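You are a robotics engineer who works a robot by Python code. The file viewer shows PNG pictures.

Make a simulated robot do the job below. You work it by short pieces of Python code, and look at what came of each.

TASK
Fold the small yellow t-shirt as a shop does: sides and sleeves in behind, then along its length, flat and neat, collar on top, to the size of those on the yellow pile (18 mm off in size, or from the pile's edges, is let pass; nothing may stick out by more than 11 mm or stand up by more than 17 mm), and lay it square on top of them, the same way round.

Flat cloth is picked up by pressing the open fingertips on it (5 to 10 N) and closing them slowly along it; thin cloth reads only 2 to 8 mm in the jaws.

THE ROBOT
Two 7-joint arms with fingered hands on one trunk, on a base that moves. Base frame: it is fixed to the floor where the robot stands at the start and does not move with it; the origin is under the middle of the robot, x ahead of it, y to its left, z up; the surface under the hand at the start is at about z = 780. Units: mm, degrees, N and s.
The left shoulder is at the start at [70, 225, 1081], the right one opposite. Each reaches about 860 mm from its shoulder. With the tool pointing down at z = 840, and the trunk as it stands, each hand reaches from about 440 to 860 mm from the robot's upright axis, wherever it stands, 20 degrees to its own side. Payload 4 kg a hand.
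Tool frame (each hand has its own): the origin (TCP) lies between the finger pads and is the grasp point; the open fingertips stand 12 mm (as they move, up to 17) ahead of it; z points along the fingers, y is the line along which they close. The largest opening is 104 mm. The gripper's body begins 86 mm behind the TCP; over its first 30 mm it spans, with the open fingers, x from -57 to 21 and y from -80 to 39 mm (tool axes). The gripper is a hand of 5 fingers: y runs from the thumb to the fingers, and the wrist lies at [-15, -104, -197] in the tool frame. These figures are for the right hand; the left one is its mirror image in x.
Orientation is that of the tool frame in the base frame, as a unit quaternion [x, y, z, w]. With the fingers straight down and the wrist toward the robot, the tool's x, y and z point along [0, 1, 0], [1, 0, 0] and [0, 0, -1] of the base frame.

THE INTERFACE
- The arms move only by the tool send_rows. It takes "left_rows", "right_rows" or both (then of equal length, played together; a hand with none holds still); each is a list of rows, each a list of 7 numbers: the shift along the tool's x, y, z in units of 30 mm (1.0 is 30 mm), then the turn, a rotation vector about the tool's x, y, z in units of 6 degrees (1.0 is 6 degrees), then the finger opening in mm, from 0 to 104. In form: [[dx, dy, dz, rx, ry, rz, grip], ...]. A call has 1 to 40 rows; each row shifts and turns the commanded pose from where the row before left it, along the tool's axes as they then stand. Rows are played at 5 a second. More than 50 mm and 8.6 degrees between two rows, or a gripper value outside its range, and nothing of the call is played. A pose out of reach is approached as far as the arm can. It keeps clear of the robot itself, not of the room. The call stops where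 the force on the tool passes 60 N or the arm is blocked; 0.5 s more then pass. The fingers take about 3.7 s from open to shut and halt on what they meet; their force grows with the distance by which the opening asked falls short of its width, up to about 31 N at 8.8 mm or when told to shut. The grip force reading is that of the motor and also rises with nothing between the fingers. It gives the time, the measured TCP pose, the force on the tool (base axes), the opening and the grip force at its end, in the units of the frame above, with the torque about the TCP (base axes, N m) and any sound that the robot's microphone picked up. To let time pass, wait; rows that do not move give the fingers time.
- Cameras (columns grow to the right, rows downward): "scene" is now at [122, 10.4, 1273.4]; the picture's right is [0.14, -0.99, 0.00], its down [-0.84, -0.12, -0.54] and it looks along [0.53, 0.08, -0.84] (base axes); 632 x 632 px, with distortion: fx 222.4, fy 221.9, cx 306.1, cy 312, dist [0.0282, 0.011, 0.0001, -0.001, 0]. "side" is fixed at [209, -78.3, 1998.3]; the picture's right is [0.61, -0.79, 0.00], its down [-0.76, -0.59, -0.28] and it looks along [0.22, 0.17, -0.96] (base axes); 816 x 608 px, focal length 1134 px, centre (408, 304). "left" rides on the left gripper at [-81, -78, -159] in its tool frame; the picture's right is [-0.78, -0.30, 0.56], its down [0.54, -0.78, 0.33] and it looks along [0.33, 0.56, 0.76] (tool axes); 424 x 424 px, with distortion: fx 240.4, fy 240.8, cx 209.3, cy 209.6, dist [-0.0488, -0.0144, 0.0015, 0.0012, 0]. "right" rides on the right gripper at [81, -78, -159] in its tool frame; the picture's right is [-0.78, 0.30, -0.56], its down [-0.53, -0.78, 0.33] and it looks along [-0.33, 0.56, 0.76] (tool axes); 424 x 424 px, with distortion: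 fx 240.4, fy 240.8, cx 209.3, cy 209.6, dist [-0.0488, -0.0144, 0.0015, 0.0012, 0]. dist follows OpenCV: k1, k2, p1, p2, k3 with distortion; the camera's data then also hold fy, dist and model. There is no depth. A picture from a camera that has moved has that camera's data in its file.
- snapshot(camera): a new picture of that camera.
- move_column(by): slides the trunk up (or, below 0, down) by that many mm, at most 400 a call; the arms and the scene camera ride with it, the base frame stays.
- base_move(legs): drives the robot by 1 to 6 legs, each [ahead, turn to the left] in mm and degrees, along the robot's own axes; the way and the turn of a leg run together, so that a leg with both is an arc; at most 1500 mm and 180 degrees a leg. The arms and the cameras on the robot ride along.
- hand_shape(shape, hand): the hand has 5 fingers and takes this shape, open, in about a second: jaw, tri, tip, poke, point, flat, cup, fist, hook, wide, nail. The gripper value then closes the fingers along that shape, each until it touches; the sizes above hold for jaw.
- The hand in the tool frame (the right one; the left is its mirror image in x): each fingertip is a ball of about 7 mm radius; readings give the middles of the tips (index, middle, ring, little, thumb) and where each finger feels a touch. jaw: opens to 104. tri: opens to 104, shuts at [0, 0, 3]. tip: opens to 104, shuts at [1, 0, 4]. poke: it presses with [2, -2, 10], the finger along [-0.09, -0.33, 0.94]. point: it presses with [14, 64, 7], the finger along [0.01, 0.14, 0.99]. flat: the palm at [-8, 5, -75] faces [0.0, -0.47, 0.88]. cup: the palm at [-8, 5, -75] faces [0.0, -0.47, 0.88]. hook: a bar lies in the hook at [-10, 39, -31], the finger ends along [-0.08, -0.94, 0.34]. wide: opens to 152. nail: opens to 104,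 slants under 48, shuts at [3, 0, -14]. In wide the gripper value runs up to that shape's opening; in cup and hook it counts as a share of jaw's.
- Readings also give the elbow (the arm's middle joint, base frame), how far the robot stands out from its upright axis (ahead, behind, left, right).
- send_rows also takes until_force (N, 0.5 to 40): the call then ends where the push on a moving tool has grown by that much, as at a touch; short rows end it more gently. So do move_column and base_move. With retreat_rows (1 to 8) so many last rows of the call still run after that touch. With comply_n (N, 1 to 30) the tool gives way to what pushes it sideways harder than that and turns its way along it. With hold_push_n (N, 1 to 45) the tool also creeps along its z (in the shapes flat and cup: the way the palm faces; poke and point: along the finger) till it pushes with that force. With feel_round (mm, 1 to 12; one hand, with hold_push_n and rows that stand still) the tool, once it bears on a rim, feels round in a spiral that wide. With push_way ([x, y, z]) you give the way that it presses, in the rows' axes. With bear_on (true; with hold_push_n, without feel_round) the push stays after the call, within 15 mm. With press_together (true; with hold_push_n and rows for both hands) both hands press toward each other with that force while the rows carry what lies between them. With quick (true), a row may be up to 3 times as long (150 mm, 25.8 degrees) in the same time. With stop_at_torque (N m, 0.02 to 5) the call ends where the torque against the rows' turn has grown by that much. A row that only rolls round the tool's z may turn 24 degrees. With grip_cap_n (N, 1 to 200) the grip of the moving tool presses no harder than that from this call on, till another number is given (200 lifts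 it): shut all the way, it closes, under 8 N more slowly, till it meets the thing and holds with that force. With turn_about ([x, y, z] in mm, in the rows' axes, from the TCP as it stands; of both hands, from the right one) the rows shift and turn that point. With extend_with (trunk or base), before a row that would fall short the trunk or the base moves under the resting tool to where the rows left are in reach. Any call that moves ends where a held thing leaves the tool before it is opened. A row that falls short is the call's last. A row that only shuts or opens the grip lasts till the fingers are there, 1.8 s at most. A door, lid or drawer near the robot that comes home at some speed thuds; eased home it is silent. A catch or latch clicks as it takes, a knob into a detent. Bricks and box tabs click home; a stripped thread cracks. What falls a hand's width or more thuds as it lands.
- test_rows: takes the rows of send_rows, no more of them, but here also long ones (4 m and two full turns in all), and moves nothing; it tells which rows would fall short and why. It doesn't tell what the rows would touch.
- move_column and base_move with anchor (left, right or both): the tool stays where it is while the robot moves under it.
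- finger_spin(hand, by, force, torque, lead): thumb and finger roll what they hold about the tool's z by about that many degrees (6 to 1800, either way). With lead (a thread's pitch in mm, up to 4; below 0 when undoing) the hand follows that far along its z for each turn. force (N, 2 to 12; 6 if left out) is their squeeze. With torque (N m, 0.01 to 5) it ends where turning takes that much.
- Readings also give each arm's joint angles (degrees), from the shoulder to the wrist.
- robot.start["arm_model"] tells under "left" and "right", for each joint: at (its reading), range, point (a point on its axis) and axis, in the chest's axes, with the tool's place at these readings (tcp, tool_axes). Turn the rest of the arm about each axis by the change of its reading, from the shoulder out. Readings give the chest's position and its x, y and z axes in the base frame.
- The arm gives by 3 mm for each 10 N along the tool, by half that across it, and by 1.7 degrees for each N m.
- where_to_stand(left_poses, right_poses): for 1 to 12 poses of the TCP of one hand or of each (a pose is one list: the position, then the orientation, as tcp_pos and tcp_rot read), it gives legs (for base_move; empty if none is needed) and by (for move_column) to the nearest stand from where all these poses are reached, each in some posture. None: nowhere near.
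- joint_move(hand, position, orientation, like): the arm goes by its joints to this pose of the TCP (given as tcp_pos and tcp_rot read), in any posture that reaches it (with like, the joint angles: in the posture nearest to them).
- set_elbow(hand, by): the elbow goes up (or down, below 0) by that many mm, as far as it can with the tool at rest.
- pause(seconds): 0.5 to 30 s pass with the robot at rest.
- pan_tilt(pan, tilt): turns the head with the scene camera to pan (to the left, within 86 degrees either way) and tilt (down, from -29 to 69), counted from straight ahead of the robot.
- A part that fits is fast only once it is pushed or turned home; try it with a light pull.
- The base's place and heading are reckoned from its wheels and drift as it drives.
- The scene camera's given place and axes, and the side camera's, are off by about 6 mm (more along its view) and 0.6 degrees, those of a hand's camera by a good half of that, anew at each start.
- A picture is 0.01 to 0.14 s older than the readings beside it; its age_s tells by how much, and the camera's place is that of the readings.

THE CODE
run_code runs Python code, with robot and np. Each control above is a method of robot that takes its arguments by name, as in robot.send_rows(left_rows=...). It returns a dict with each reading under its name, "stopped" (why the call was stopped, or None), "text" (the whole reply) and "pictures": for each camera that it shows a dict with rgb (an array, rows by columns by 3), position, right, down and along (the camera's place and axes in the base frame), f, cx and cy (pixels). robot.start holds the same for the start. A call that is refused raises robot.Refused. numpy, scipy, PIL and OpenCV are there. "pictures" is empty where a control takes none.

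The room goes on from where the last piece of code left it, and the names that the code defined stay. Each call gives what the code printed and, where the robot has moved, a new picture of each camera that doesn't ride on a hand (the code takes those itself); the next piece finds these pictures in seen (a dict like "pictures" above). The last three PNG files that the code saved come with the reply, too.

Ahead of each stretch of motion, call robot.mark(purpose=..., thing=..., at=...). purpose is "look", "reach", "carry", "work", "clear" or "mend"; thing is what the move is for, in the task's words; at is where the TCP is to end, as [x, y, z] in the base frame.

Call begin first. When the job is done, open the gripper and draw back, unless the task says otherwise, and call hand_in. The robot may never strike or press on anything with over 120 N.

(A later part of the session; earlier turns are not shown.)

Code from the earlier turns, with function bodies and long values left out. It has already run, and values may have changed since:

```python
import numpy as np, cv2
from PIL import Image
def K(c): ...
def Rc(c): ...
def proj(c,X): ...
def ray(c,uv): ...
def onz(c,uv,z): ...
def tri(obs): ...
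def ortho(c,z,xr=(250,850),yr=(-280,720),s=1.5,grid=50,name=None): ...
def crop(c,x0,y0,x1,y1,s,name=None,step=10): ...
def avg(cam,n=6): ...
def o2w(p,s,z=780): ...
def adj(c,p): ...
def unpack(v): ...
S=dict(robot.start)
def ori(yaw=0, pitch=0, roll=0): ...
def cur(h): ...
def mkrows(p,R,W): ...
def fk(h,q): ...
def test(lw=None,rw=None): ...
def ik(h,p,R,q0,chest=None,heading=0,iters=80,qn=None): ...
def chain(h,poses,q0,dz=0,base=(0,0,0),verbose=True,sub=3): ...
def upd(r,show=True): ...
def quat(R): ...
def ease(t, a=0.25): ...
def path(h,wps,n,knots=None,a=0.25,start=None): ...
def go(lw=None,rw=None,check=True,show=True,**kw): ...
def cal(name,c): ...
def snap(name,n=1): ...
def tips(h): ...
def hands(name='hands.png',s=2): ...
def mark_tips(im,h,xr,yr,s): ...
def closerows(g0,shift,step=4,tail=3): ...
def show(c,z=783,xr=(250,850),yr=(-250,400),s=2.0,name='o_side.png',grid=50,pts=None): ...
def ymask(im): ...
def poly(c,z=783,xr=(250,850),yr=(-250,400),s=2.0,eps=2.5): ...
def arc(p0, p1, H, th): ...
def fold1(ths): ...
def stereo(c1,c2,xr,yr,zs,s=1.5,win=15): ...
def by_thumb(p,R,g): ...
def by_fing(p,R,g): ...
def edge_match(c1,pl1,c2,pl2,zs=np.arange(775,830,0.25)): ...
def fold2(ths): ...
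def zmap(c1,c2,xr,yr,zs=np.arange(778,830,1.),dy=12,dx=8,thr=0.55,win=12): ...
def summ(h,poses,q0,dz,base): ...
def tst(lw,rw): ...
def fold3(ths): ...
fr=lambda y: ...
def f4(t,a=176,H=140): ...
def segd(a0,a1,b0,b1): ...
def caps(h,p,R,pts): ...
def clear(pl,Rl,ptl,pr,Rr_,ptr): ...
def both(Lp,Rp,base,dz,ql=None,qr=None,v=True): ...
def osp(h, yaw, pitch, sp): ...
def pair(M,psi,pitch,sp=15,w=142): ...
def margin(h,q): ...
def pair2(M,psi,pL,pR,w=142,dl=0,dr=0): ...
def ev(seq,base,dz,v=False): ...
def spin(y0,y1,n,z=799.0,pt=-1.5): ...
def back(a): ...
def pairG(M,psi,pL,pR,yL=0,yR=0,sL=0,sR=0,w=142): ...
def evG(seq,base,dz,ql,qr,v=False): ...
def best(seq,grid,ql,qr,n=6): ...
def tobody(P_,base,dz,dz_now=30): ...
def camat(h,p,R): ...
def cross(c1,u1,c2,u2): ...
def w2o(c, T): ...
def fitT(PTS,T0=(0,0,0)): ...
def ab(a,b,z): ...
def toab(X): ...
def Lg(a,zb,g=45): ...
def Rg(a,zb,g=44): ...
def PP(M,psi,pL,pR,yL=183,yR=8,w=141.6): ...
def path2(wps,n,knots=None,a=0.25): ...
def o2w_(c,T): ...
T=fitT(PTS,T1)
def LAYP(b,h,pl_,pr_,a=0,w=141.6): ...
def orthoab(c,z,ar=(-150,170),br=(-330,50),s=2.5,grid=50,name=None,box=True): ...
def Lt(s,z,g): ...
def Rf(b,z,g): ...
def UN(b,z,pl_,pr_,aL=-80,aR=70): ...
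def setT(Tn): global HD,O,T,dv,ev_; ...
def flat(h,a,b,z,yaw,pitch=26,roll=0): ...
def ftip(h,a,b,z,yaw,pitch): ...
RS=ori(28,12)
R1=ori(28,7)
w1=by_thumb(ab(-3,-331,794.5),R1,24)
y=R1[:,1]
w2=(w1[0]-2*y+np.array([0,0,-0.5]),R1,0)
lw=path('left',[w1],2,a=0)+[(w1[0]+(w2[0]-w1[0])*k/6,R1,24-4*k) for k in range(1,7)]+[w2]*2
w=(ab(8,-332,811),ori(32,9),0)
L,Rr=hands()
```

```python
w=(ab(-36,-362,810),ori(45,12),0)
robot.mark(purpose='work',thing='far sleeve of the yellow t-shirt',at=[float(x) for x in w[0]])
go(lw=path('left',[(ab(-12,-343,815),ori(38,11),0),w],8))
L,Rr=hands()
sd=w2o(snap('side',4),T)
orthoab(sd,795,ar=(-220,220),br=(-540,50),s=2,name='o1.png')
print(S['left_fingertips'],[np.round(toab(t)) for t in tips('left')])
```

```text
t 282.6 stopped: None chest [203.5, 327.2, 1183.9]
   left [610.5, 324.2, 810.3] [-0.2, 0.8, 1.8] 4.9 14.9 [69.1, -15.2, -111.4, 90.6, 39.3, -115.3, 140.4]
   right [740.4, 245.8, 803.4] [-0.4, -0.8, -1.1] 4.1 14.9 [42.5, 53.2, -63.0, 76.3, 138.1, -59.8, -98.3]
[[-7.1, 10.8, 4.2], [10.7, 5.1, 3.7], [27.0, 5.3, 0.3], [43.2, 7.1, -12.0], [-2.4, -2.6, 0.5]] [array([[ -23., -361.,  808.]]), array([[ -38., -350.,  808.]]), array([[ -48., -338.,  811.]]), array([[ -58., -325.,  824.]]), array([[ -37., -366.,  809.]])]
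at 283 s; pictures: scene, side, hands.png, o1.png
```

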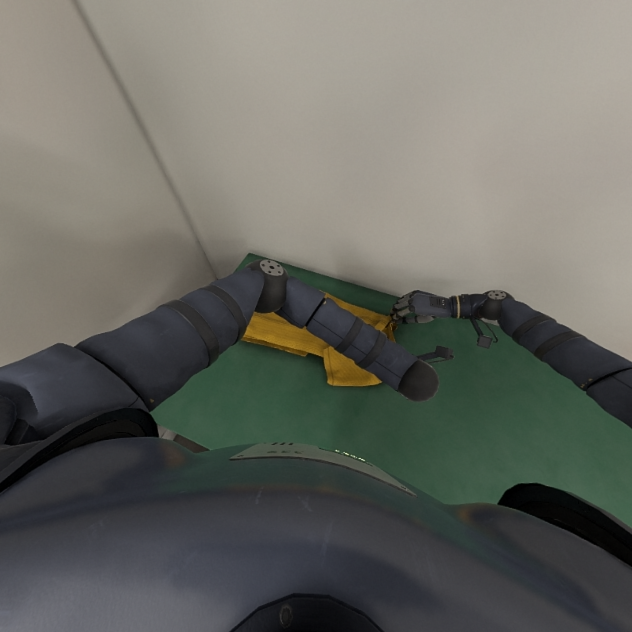

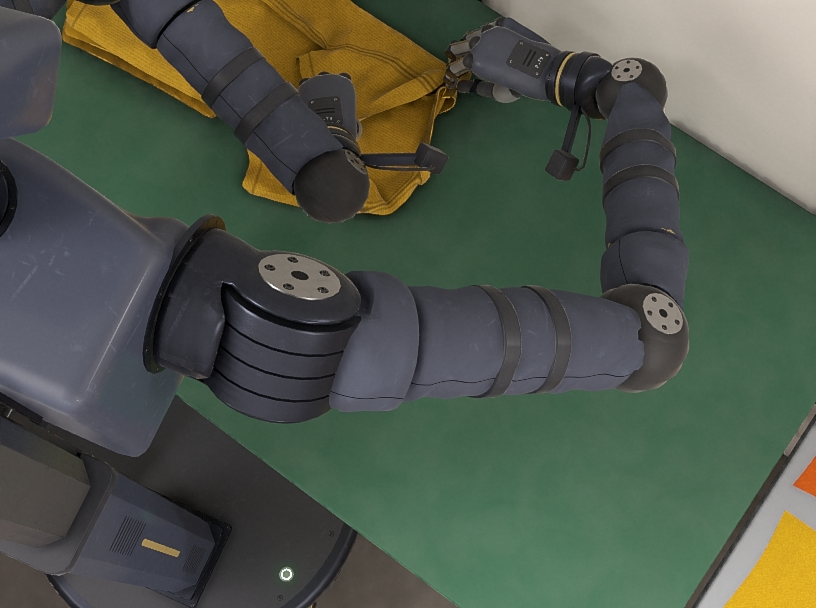

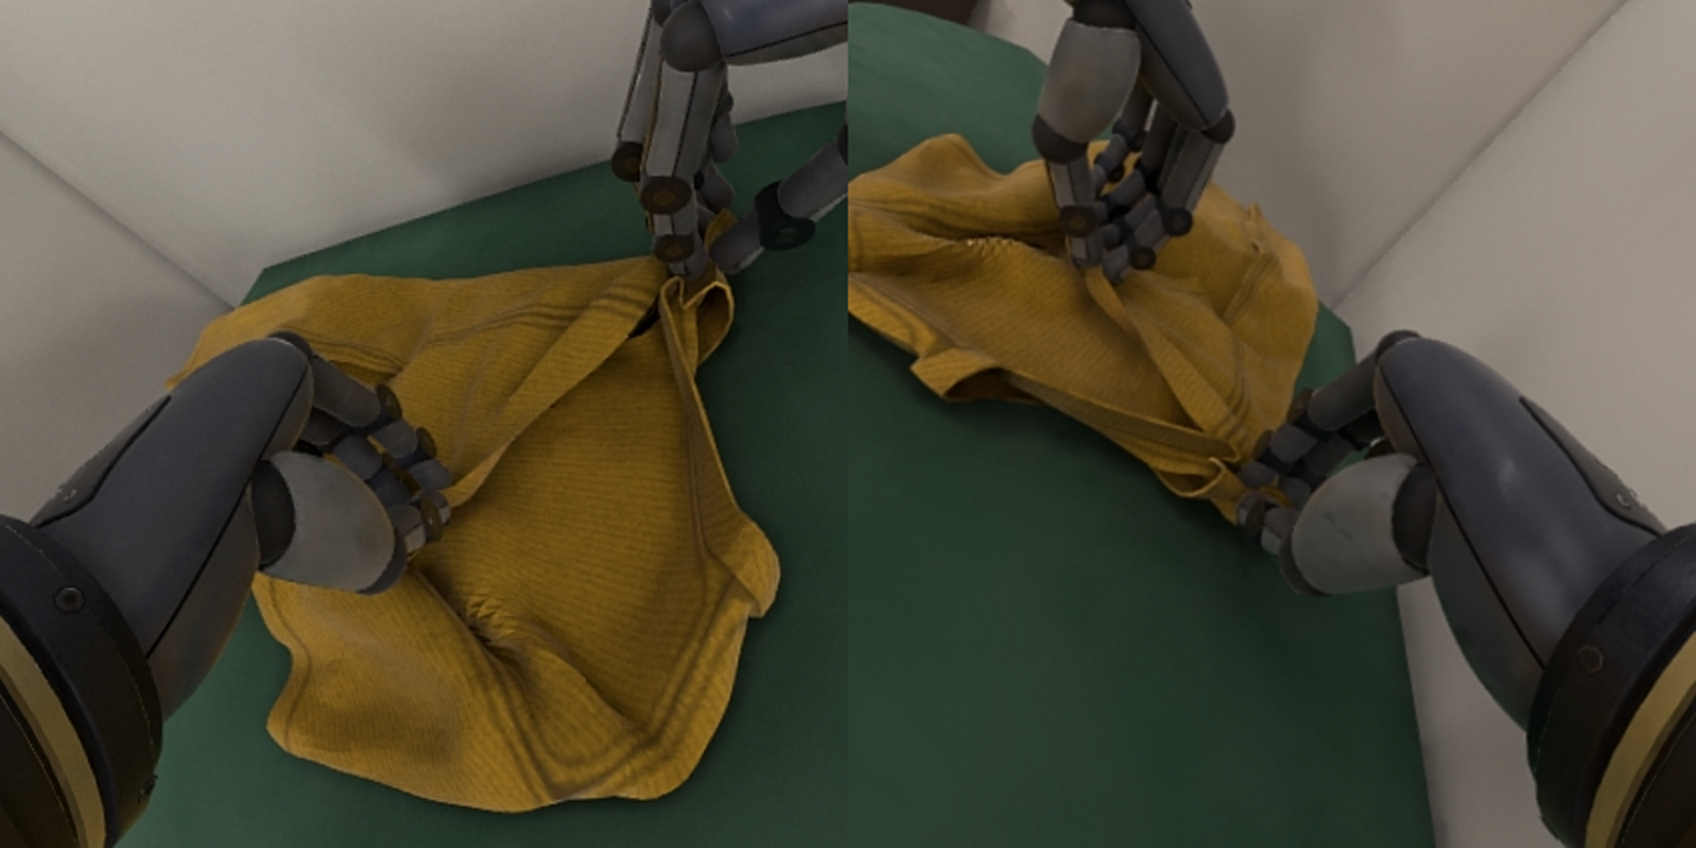

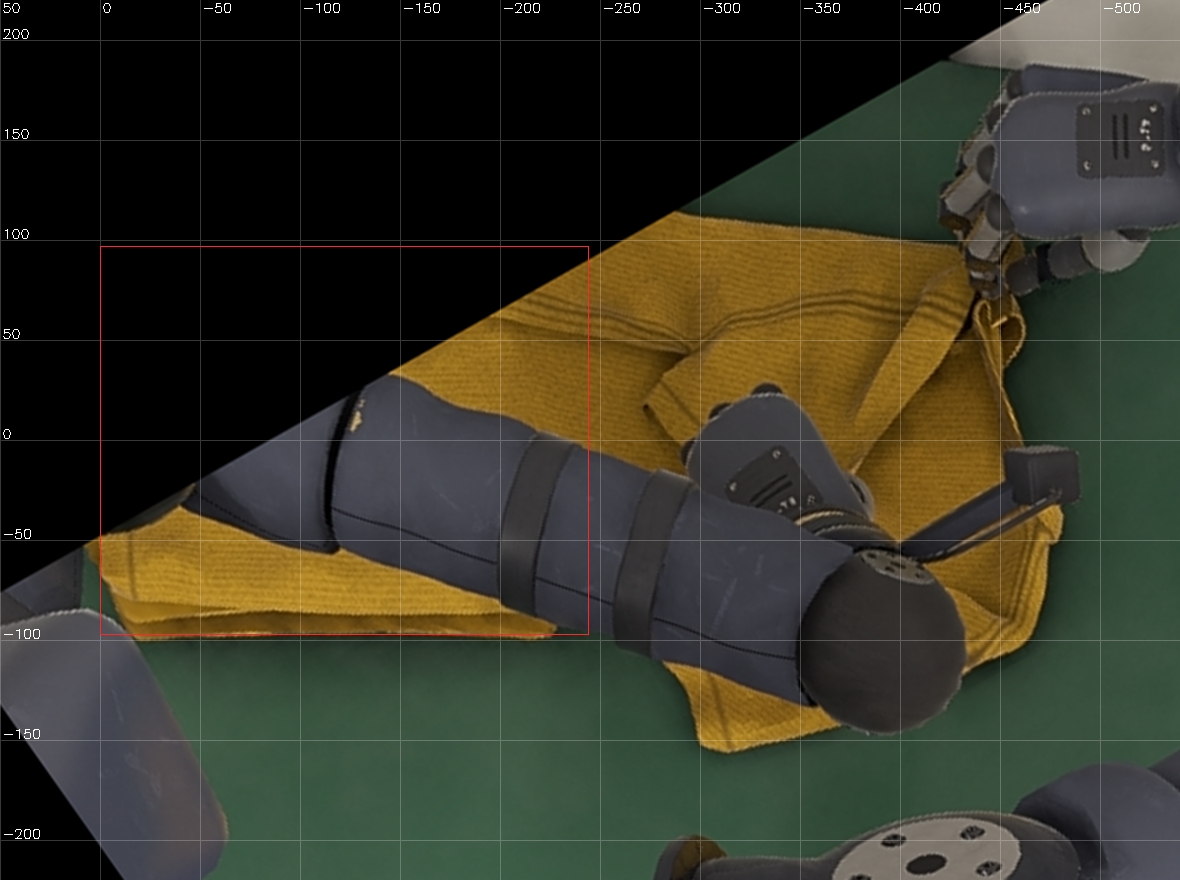

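```python
print([j['range'] for j in robot.start['arm_model']['left']['joints']] if 'joints' in robot.start['arm_model']['left'] else robot.start['arm_model']['left'].keys())
crop(L,130,110,400,330,4.5,'l.png',20)
crop(Rr,60,60,260,260,5.5,'r.png',20)
for yaw,p in[(45,12),(40,12),(35,12),(35,18)]:
    w=(ab(-46,-372,800),ori(yaw,p),0)
    print(yaw,p); tst(path('left',[w],4),None)
```

```text
dict_keys(['at', 'range', 'point', 'axis', 'slides', 'tcp', 'tool_axes'])
45 12
every row is in reach
40 12
every row is in reach
35 12
every row is in reach
35 18
every row is in reach
at 283 s; pictures: scene, side, l.png, r.png
```

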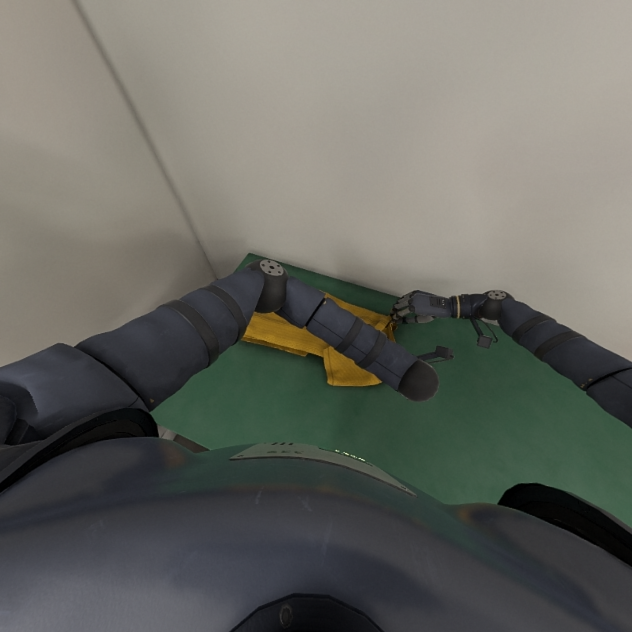

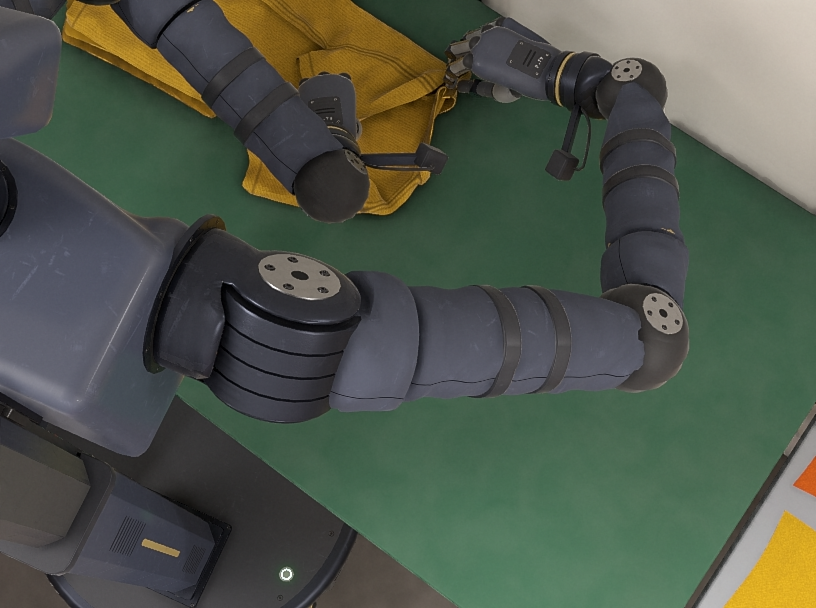

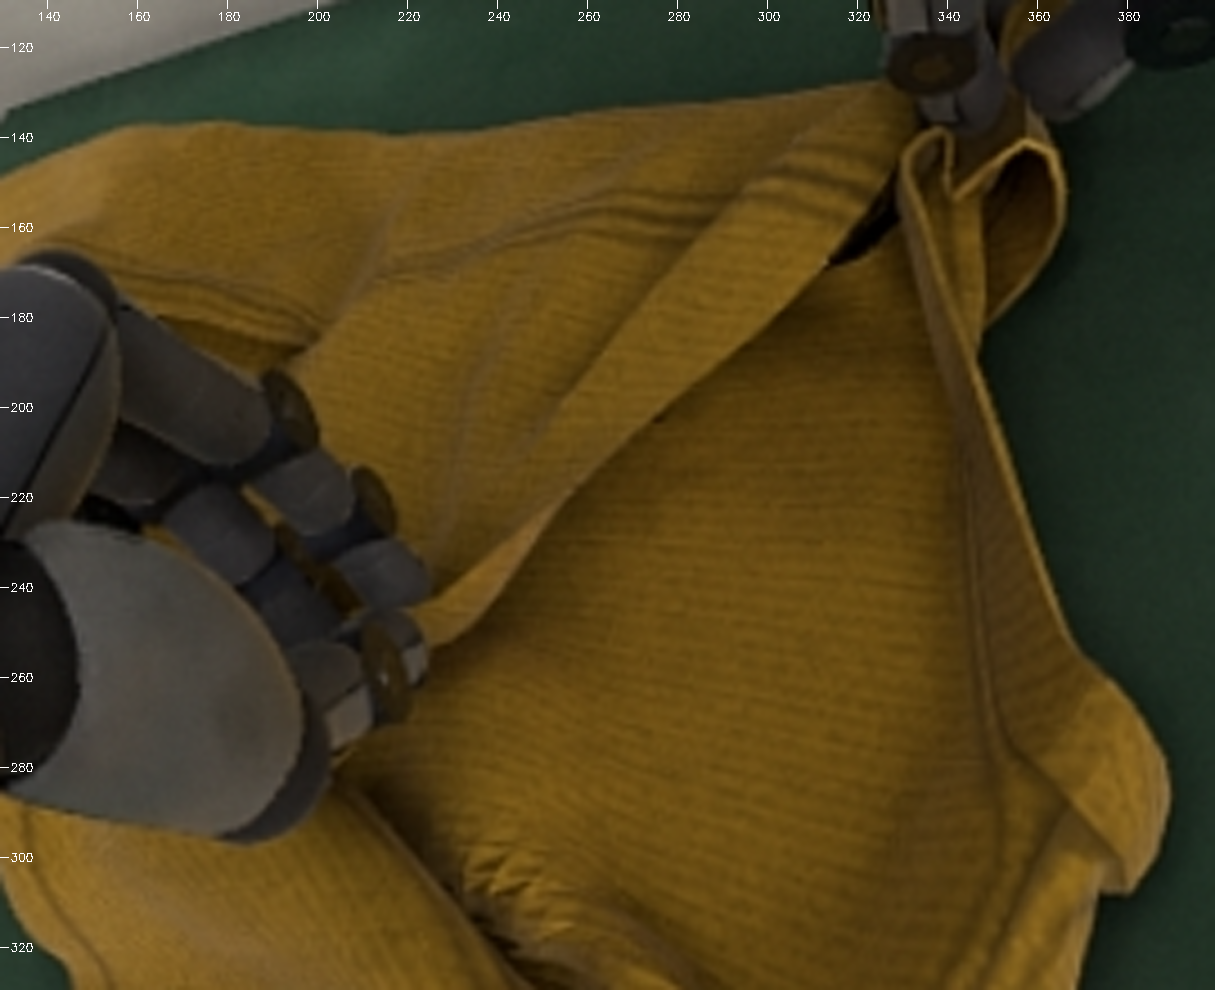

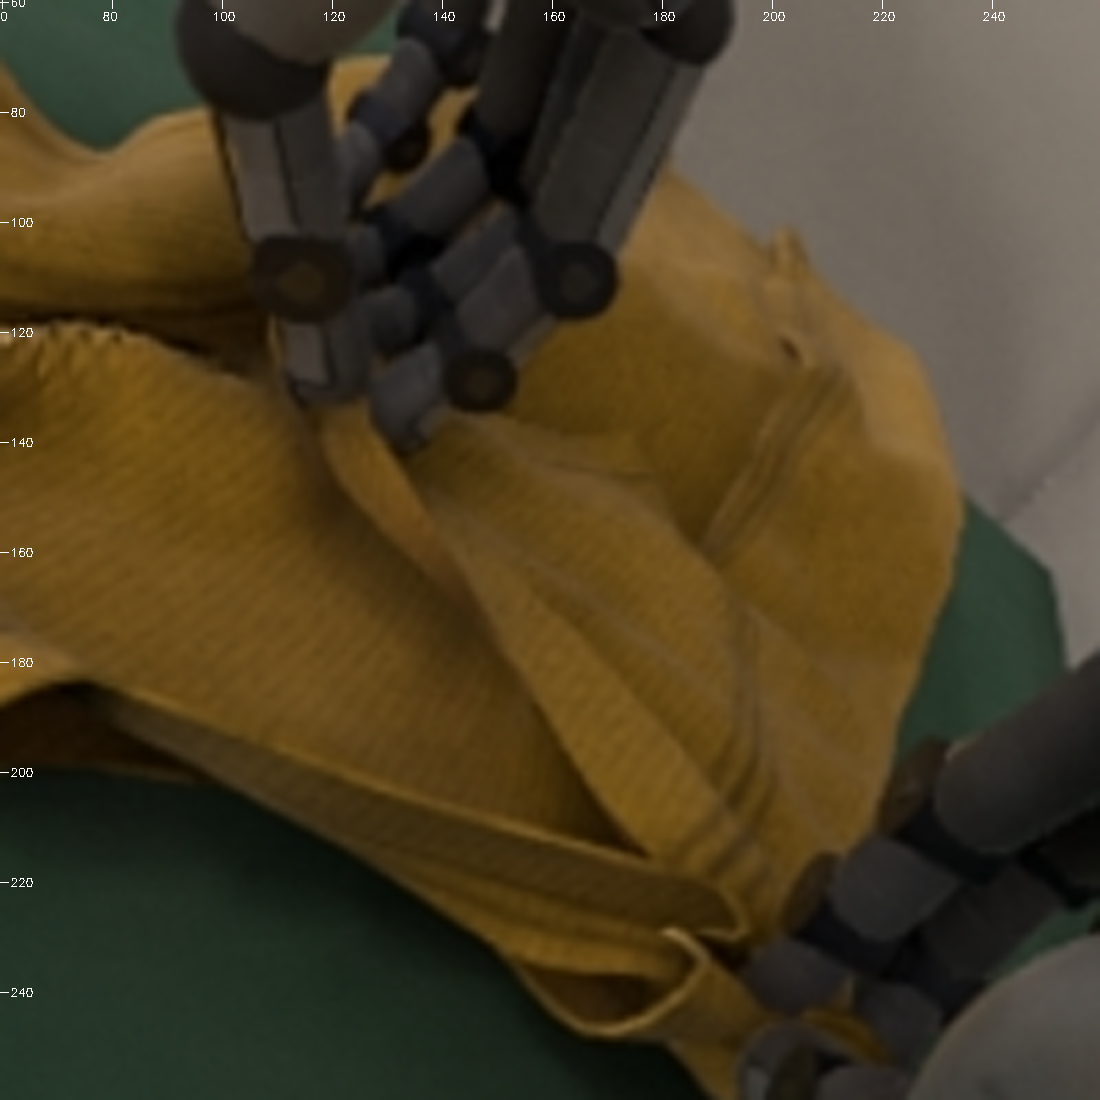

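```python
w=(ab(-52,-384,803),ori(45,14),0)
robot.mark(purpose='work',thing='far sleeve of the yellow t-shirt',at=[float(x) for x in w[0]])
go(lw=path('left',[w],5))
L,Rr=hands()
sd=w2o(snap('side',4),T)
orthoab(sd,797,ar=(-220,220),br=(-540,50),s=2,name='o1.png')
```

```text
t 283.9 stopped: None chest [203.6, 327.0, 1183.6]
   left [601.3, 305.7, 804.3] [-1.0, 1.6, 1.5] 4.9 15.3 [69.3, -19.9, -114.3, 87.4, 41.7, -115.2, 143.2]
   right [740.2, 245.9, 803.3] [-0.7, -0.4, -0.9] 4.1 14.8 [42.5, 53.2, -63.0, 76.4, 138.1, -59.8, -98.2]
at 284 s; pictures: scene, side, hands.png, o1.png
```

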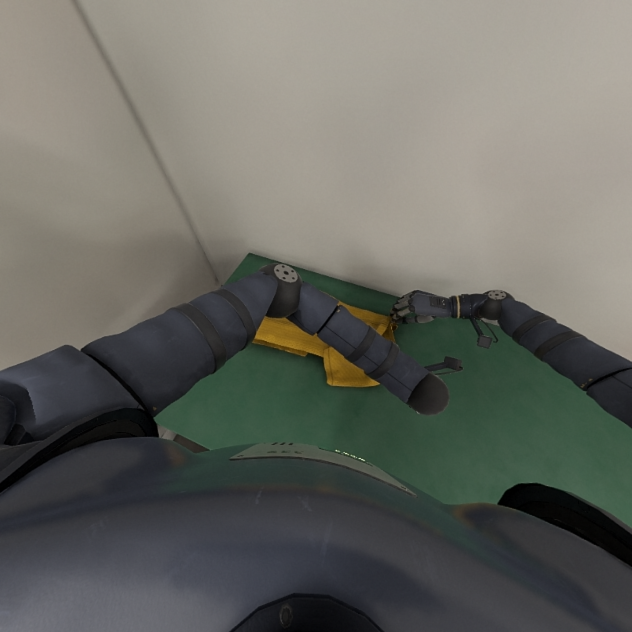

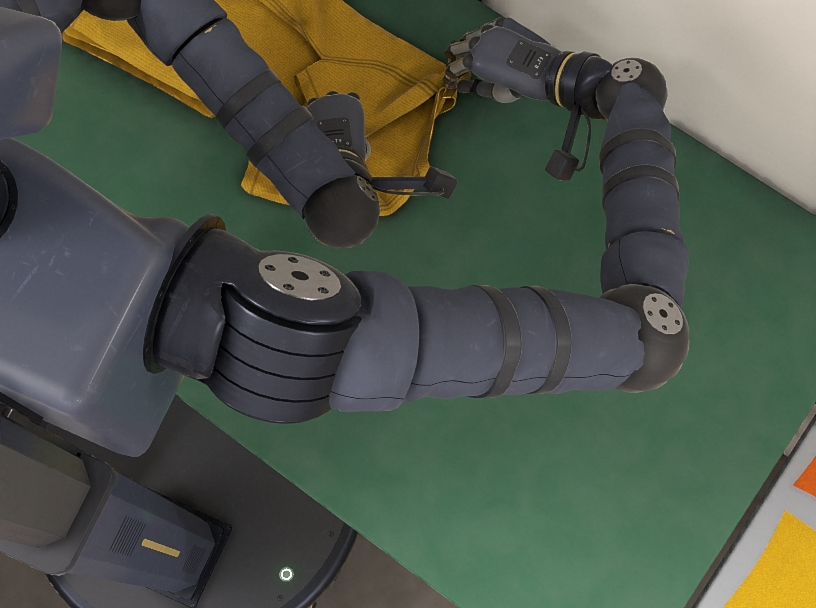

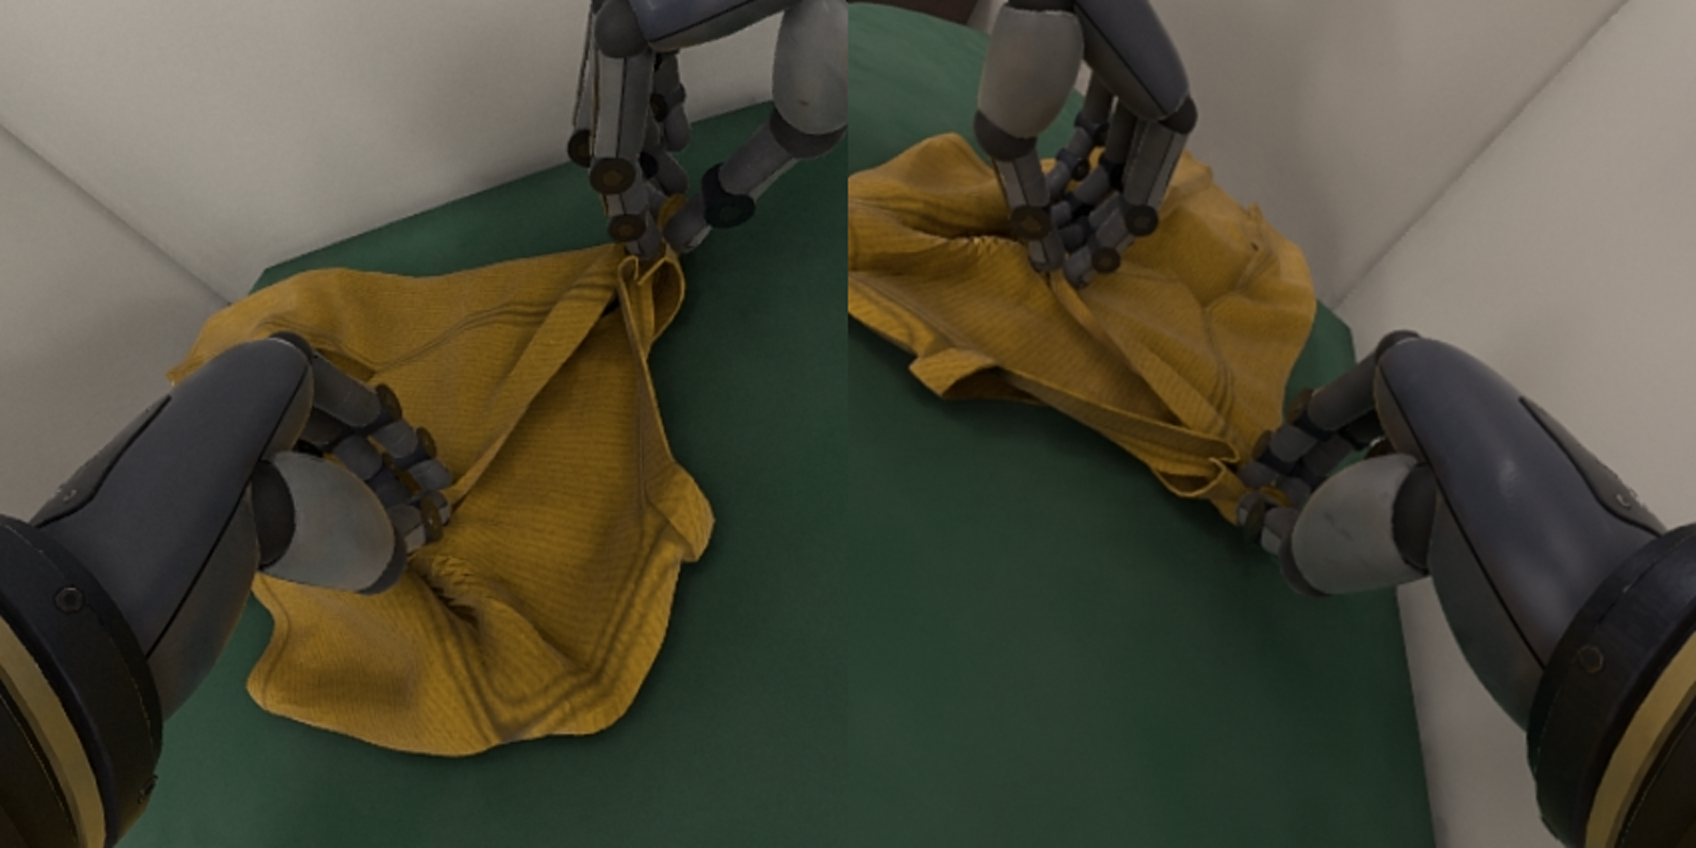

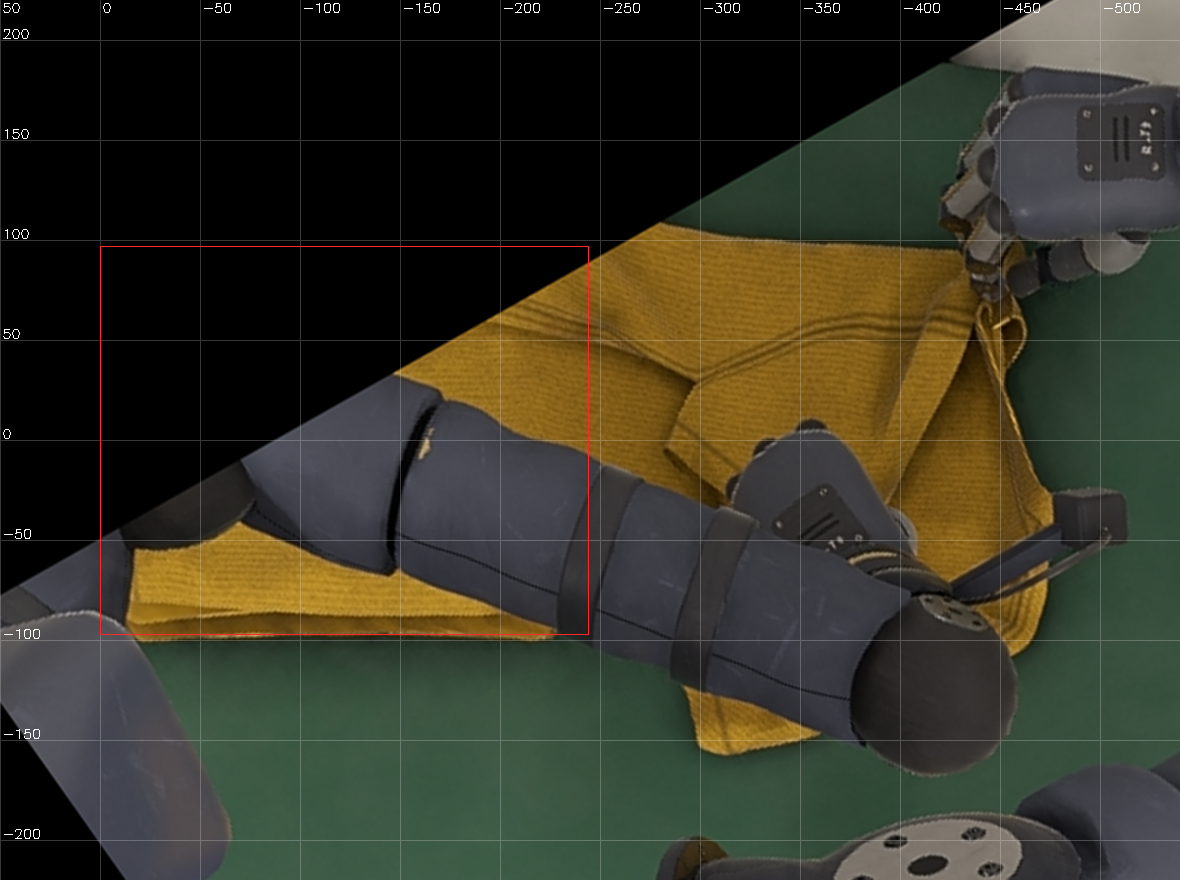

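```python
p,R=cur('left')
RF=ori(12,8)
hov=by_thumb(ab(22,-190,858),RF,28)
lw=[(p,R,12),(p+[0,0,1],R,20),(p+[0,0,4],R,24)]
lw+=path('left',[(p+np.array([2,6,32.]),ori(42,13),28),(ab(0,-290,868),ori(25,10),28),hov],14,start=(p+[0,0,4],R))
lw=[(a,b,g) if i<3 else (a,b,28) for i,(a,b,g) in enumerate(lw)]
tst(lw,None)
robot.mark(purpose='reach',thing='far side flap of the yellow t-shirt',at=[float(x) for x in hov[0]])
go(lw=lw)
L,Rr=hands()
sd=w2o(snap('side',4),T); sc=snap('scene',2)
orthoab(sd,800,ar=(-220,220),br=(-540,50),s=2,name='o1.png')
```

```text
every row is in reach
t 288.3 stopped: None chest [203.5, 327.3, 1183.1]
   left [662.0, 507.2, 864.8] [-1.8, -1.0, 0.2] 27.3 0.1 [86.0, 30.1, -113.5, 121.4, 26.5, -78.5, 106.2]
   right [740.3, 245.9, 803.3] [-0.4, -0.2, -0.8] 4.1 15.2 [42.6, 53.2, -63.0, 76.4, 138.1, -59.8, -98.1]
at 288 s; pictures: scene, side, hands.png, o1.png
```

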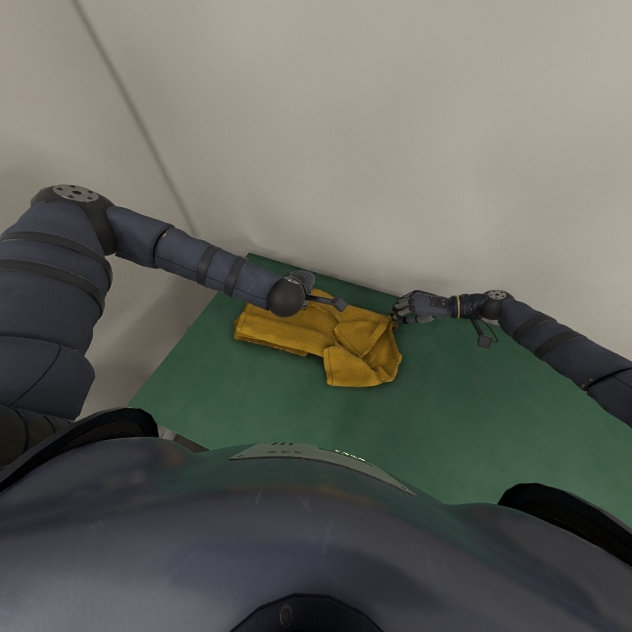

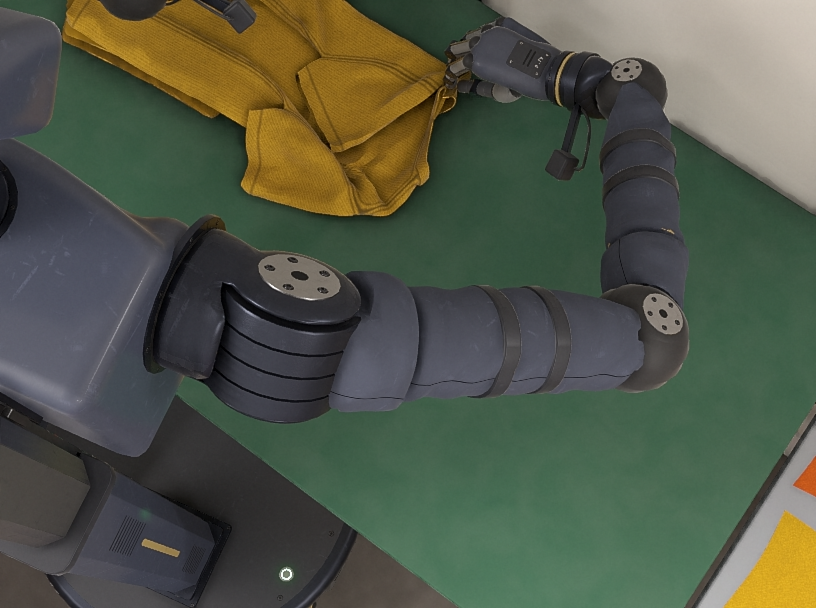

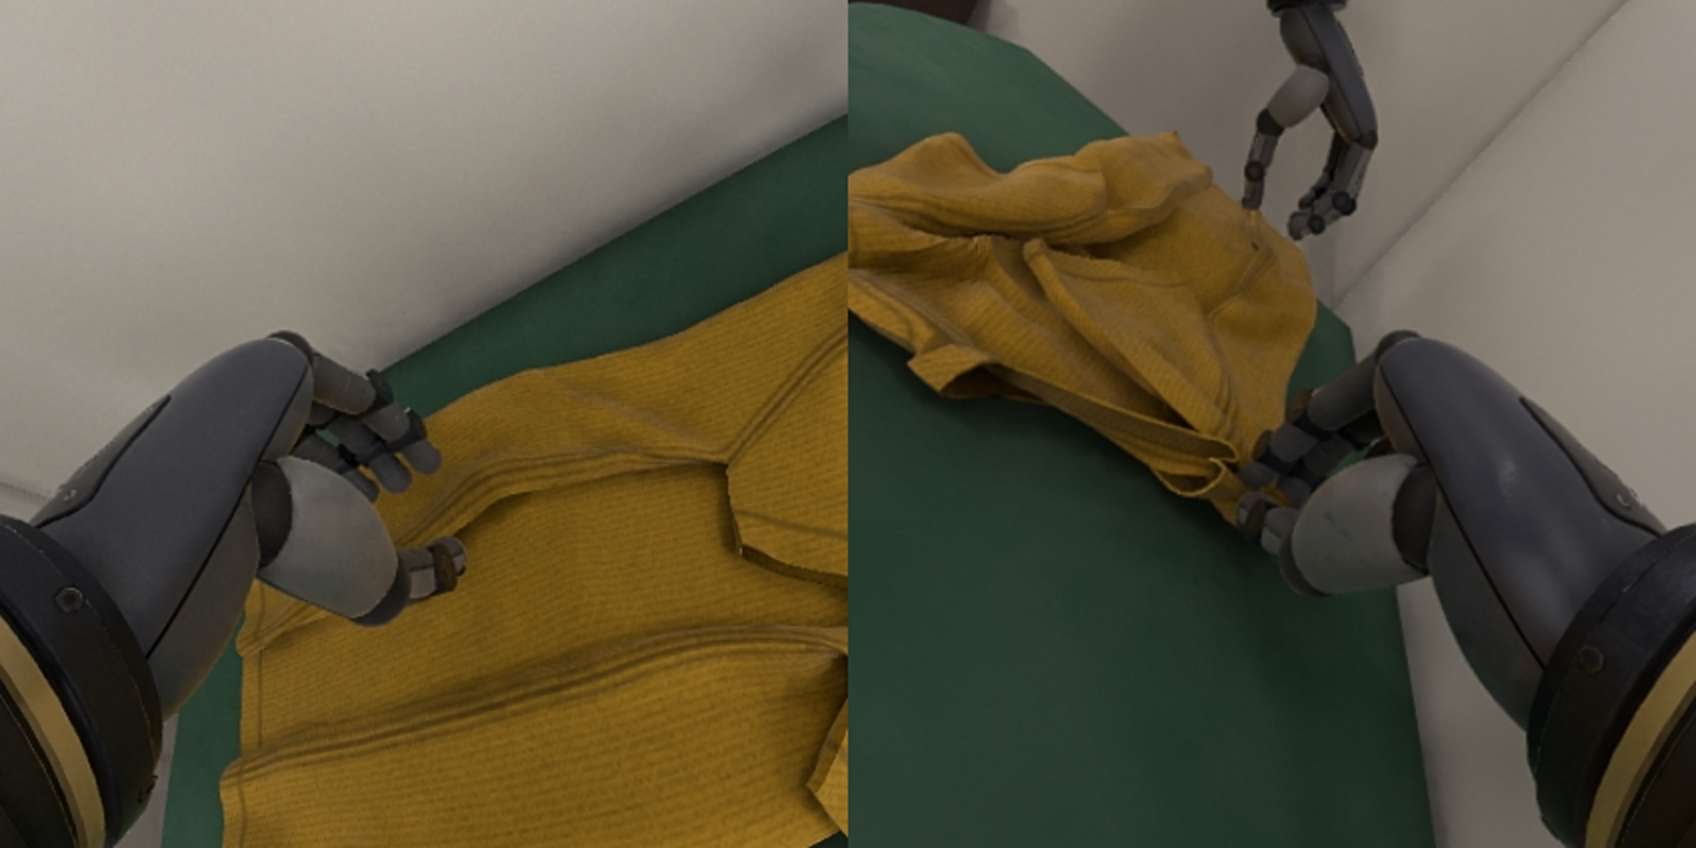

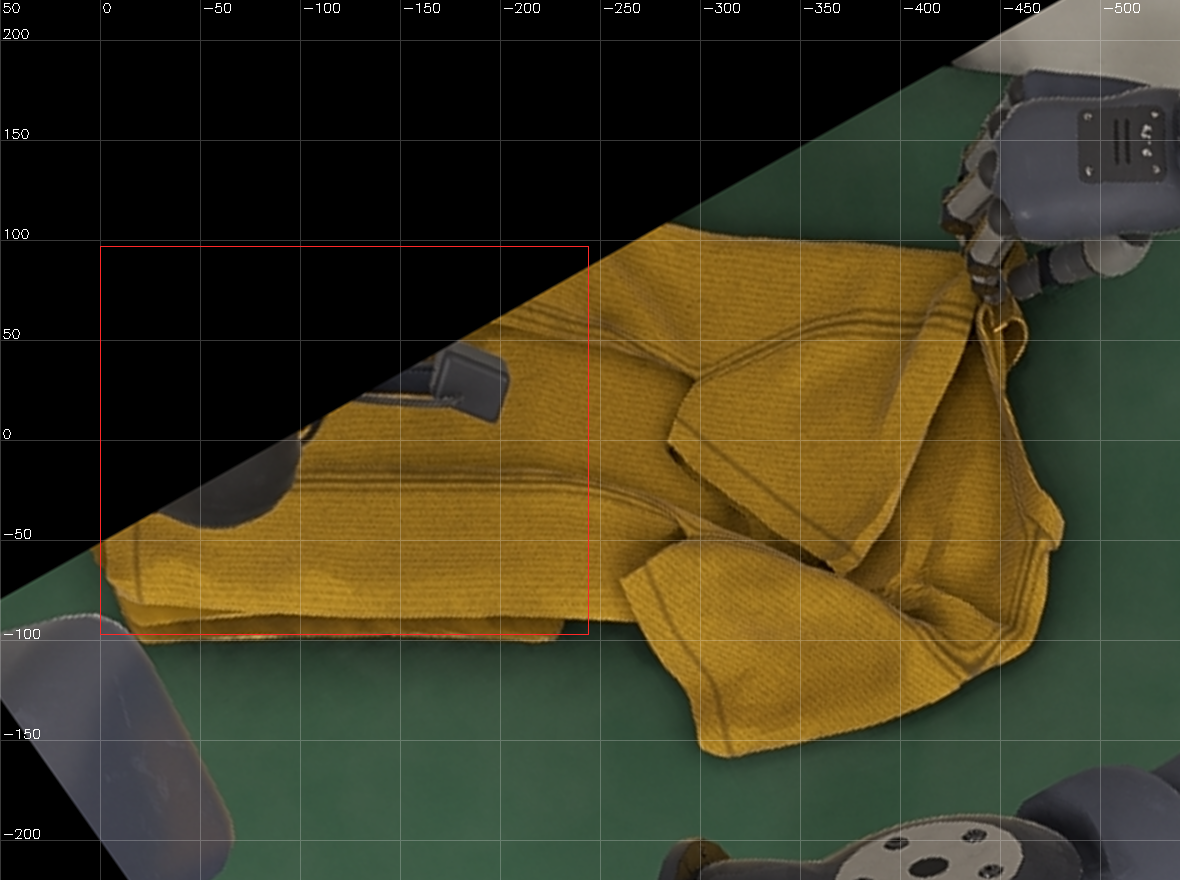

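```python
a=orthoab(L,828,ar=(-110,150),br=(-330,20),s=2.2)
b=orthoab(sd,828,ar=(-110,150),br=(-330,20),s=2.2)
c=orthoab(sc,828,ar=(-110,150),br=(-330,20),s=2.2)
d=orthoab(Rr,828,ar=(-110,150),br=(-330,20),s=2.2)
Image.fromarray(np.vstack([np.hstack([a,b]),np.hstack([c,d])])).save('o1.png')
crop(Rr,140,50,250,180,8,'r.png',10)
```

```text
at 288 s; pictures: o1.png, r.png
```

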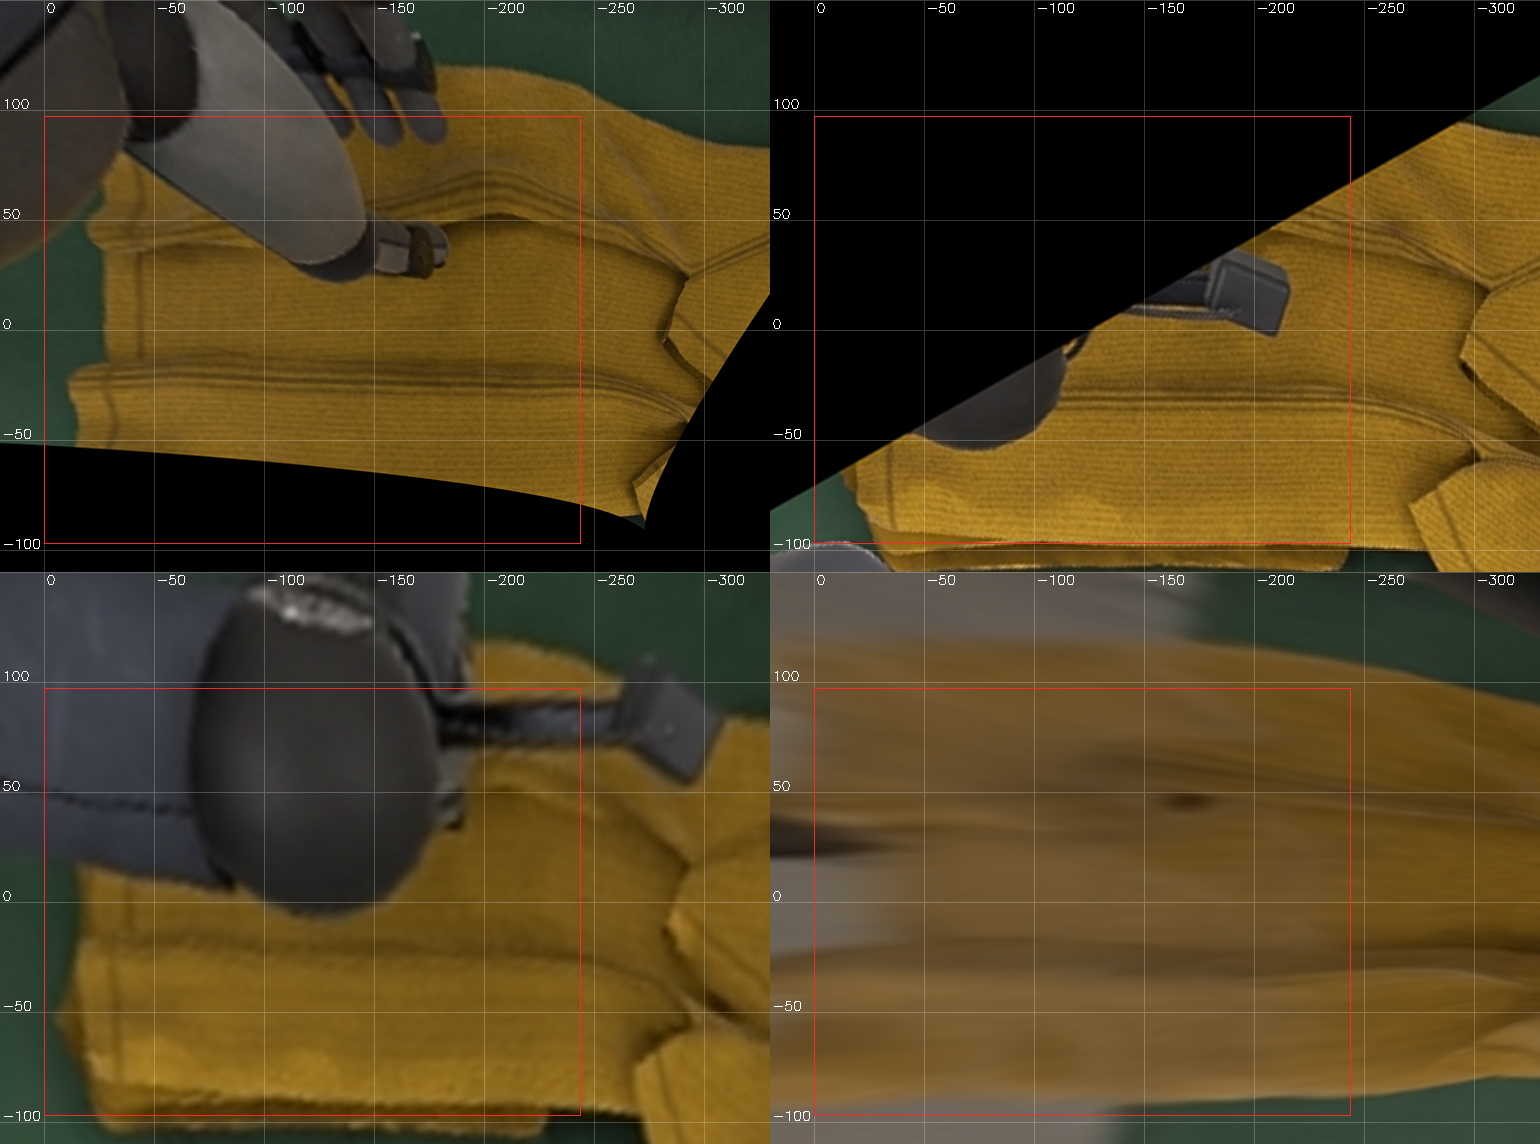

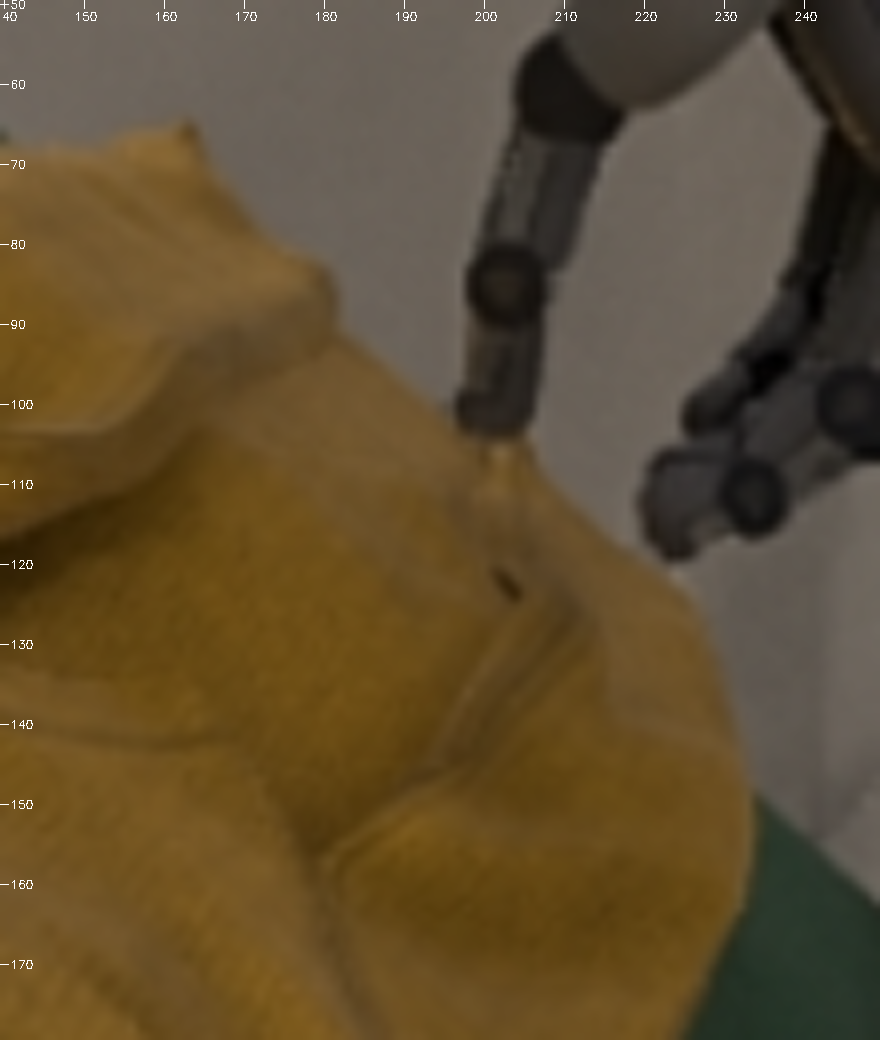

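```python
RF=ori(9,7)
w=by_thumb(ab(35,-184,831),RF,26)
robot.mark(purpose='reach',thing='far side flap of the yellow t-shirt',at=[float(x) for x in w[0]])
go(lw=path('left',[w],5))
L,Rr=hands()
crop(Rr,160,70,260,180,9,'r.png',10)
print(S['left_fingertips'],[np.round(toab(t)) for t in tips('left')],S.get('left_touch'))
```

```text
t 289.6 stopped: None chest [203.4, 327.3, 1183.7]
   left [673.5, 514.5, 837.3] [-2.3, -1.6, 2.9] 26.7 0.1 [84.5, 30.6, -115.9, 116.7, 24.6, -71.1, 104.1]
   right [740.2, 246.0, 803.3] [-0.4, 0.1, -0.7] 4.1 15.0 [42.5, 53.2, -63.0, 76.4, 138.1, -59.8, -98.2]
[[-5.9, 20.3, 4.4], [11.0, 20.1, 3.8], [26.2, 21.5, -0.4], [42.0, 23.0, -11.1], [-0.4, -21.5, 3.2]] [array([[  75., -189.,  835.]]), array([[  75., -172.,  836.]]), array([[  76., -157.,  840.]]), array([[  75., -141.,  851.]]), array([[  34., -184.,  832.]])] None
at 290 s; pictures: scene, side, hands.png, r.png
```

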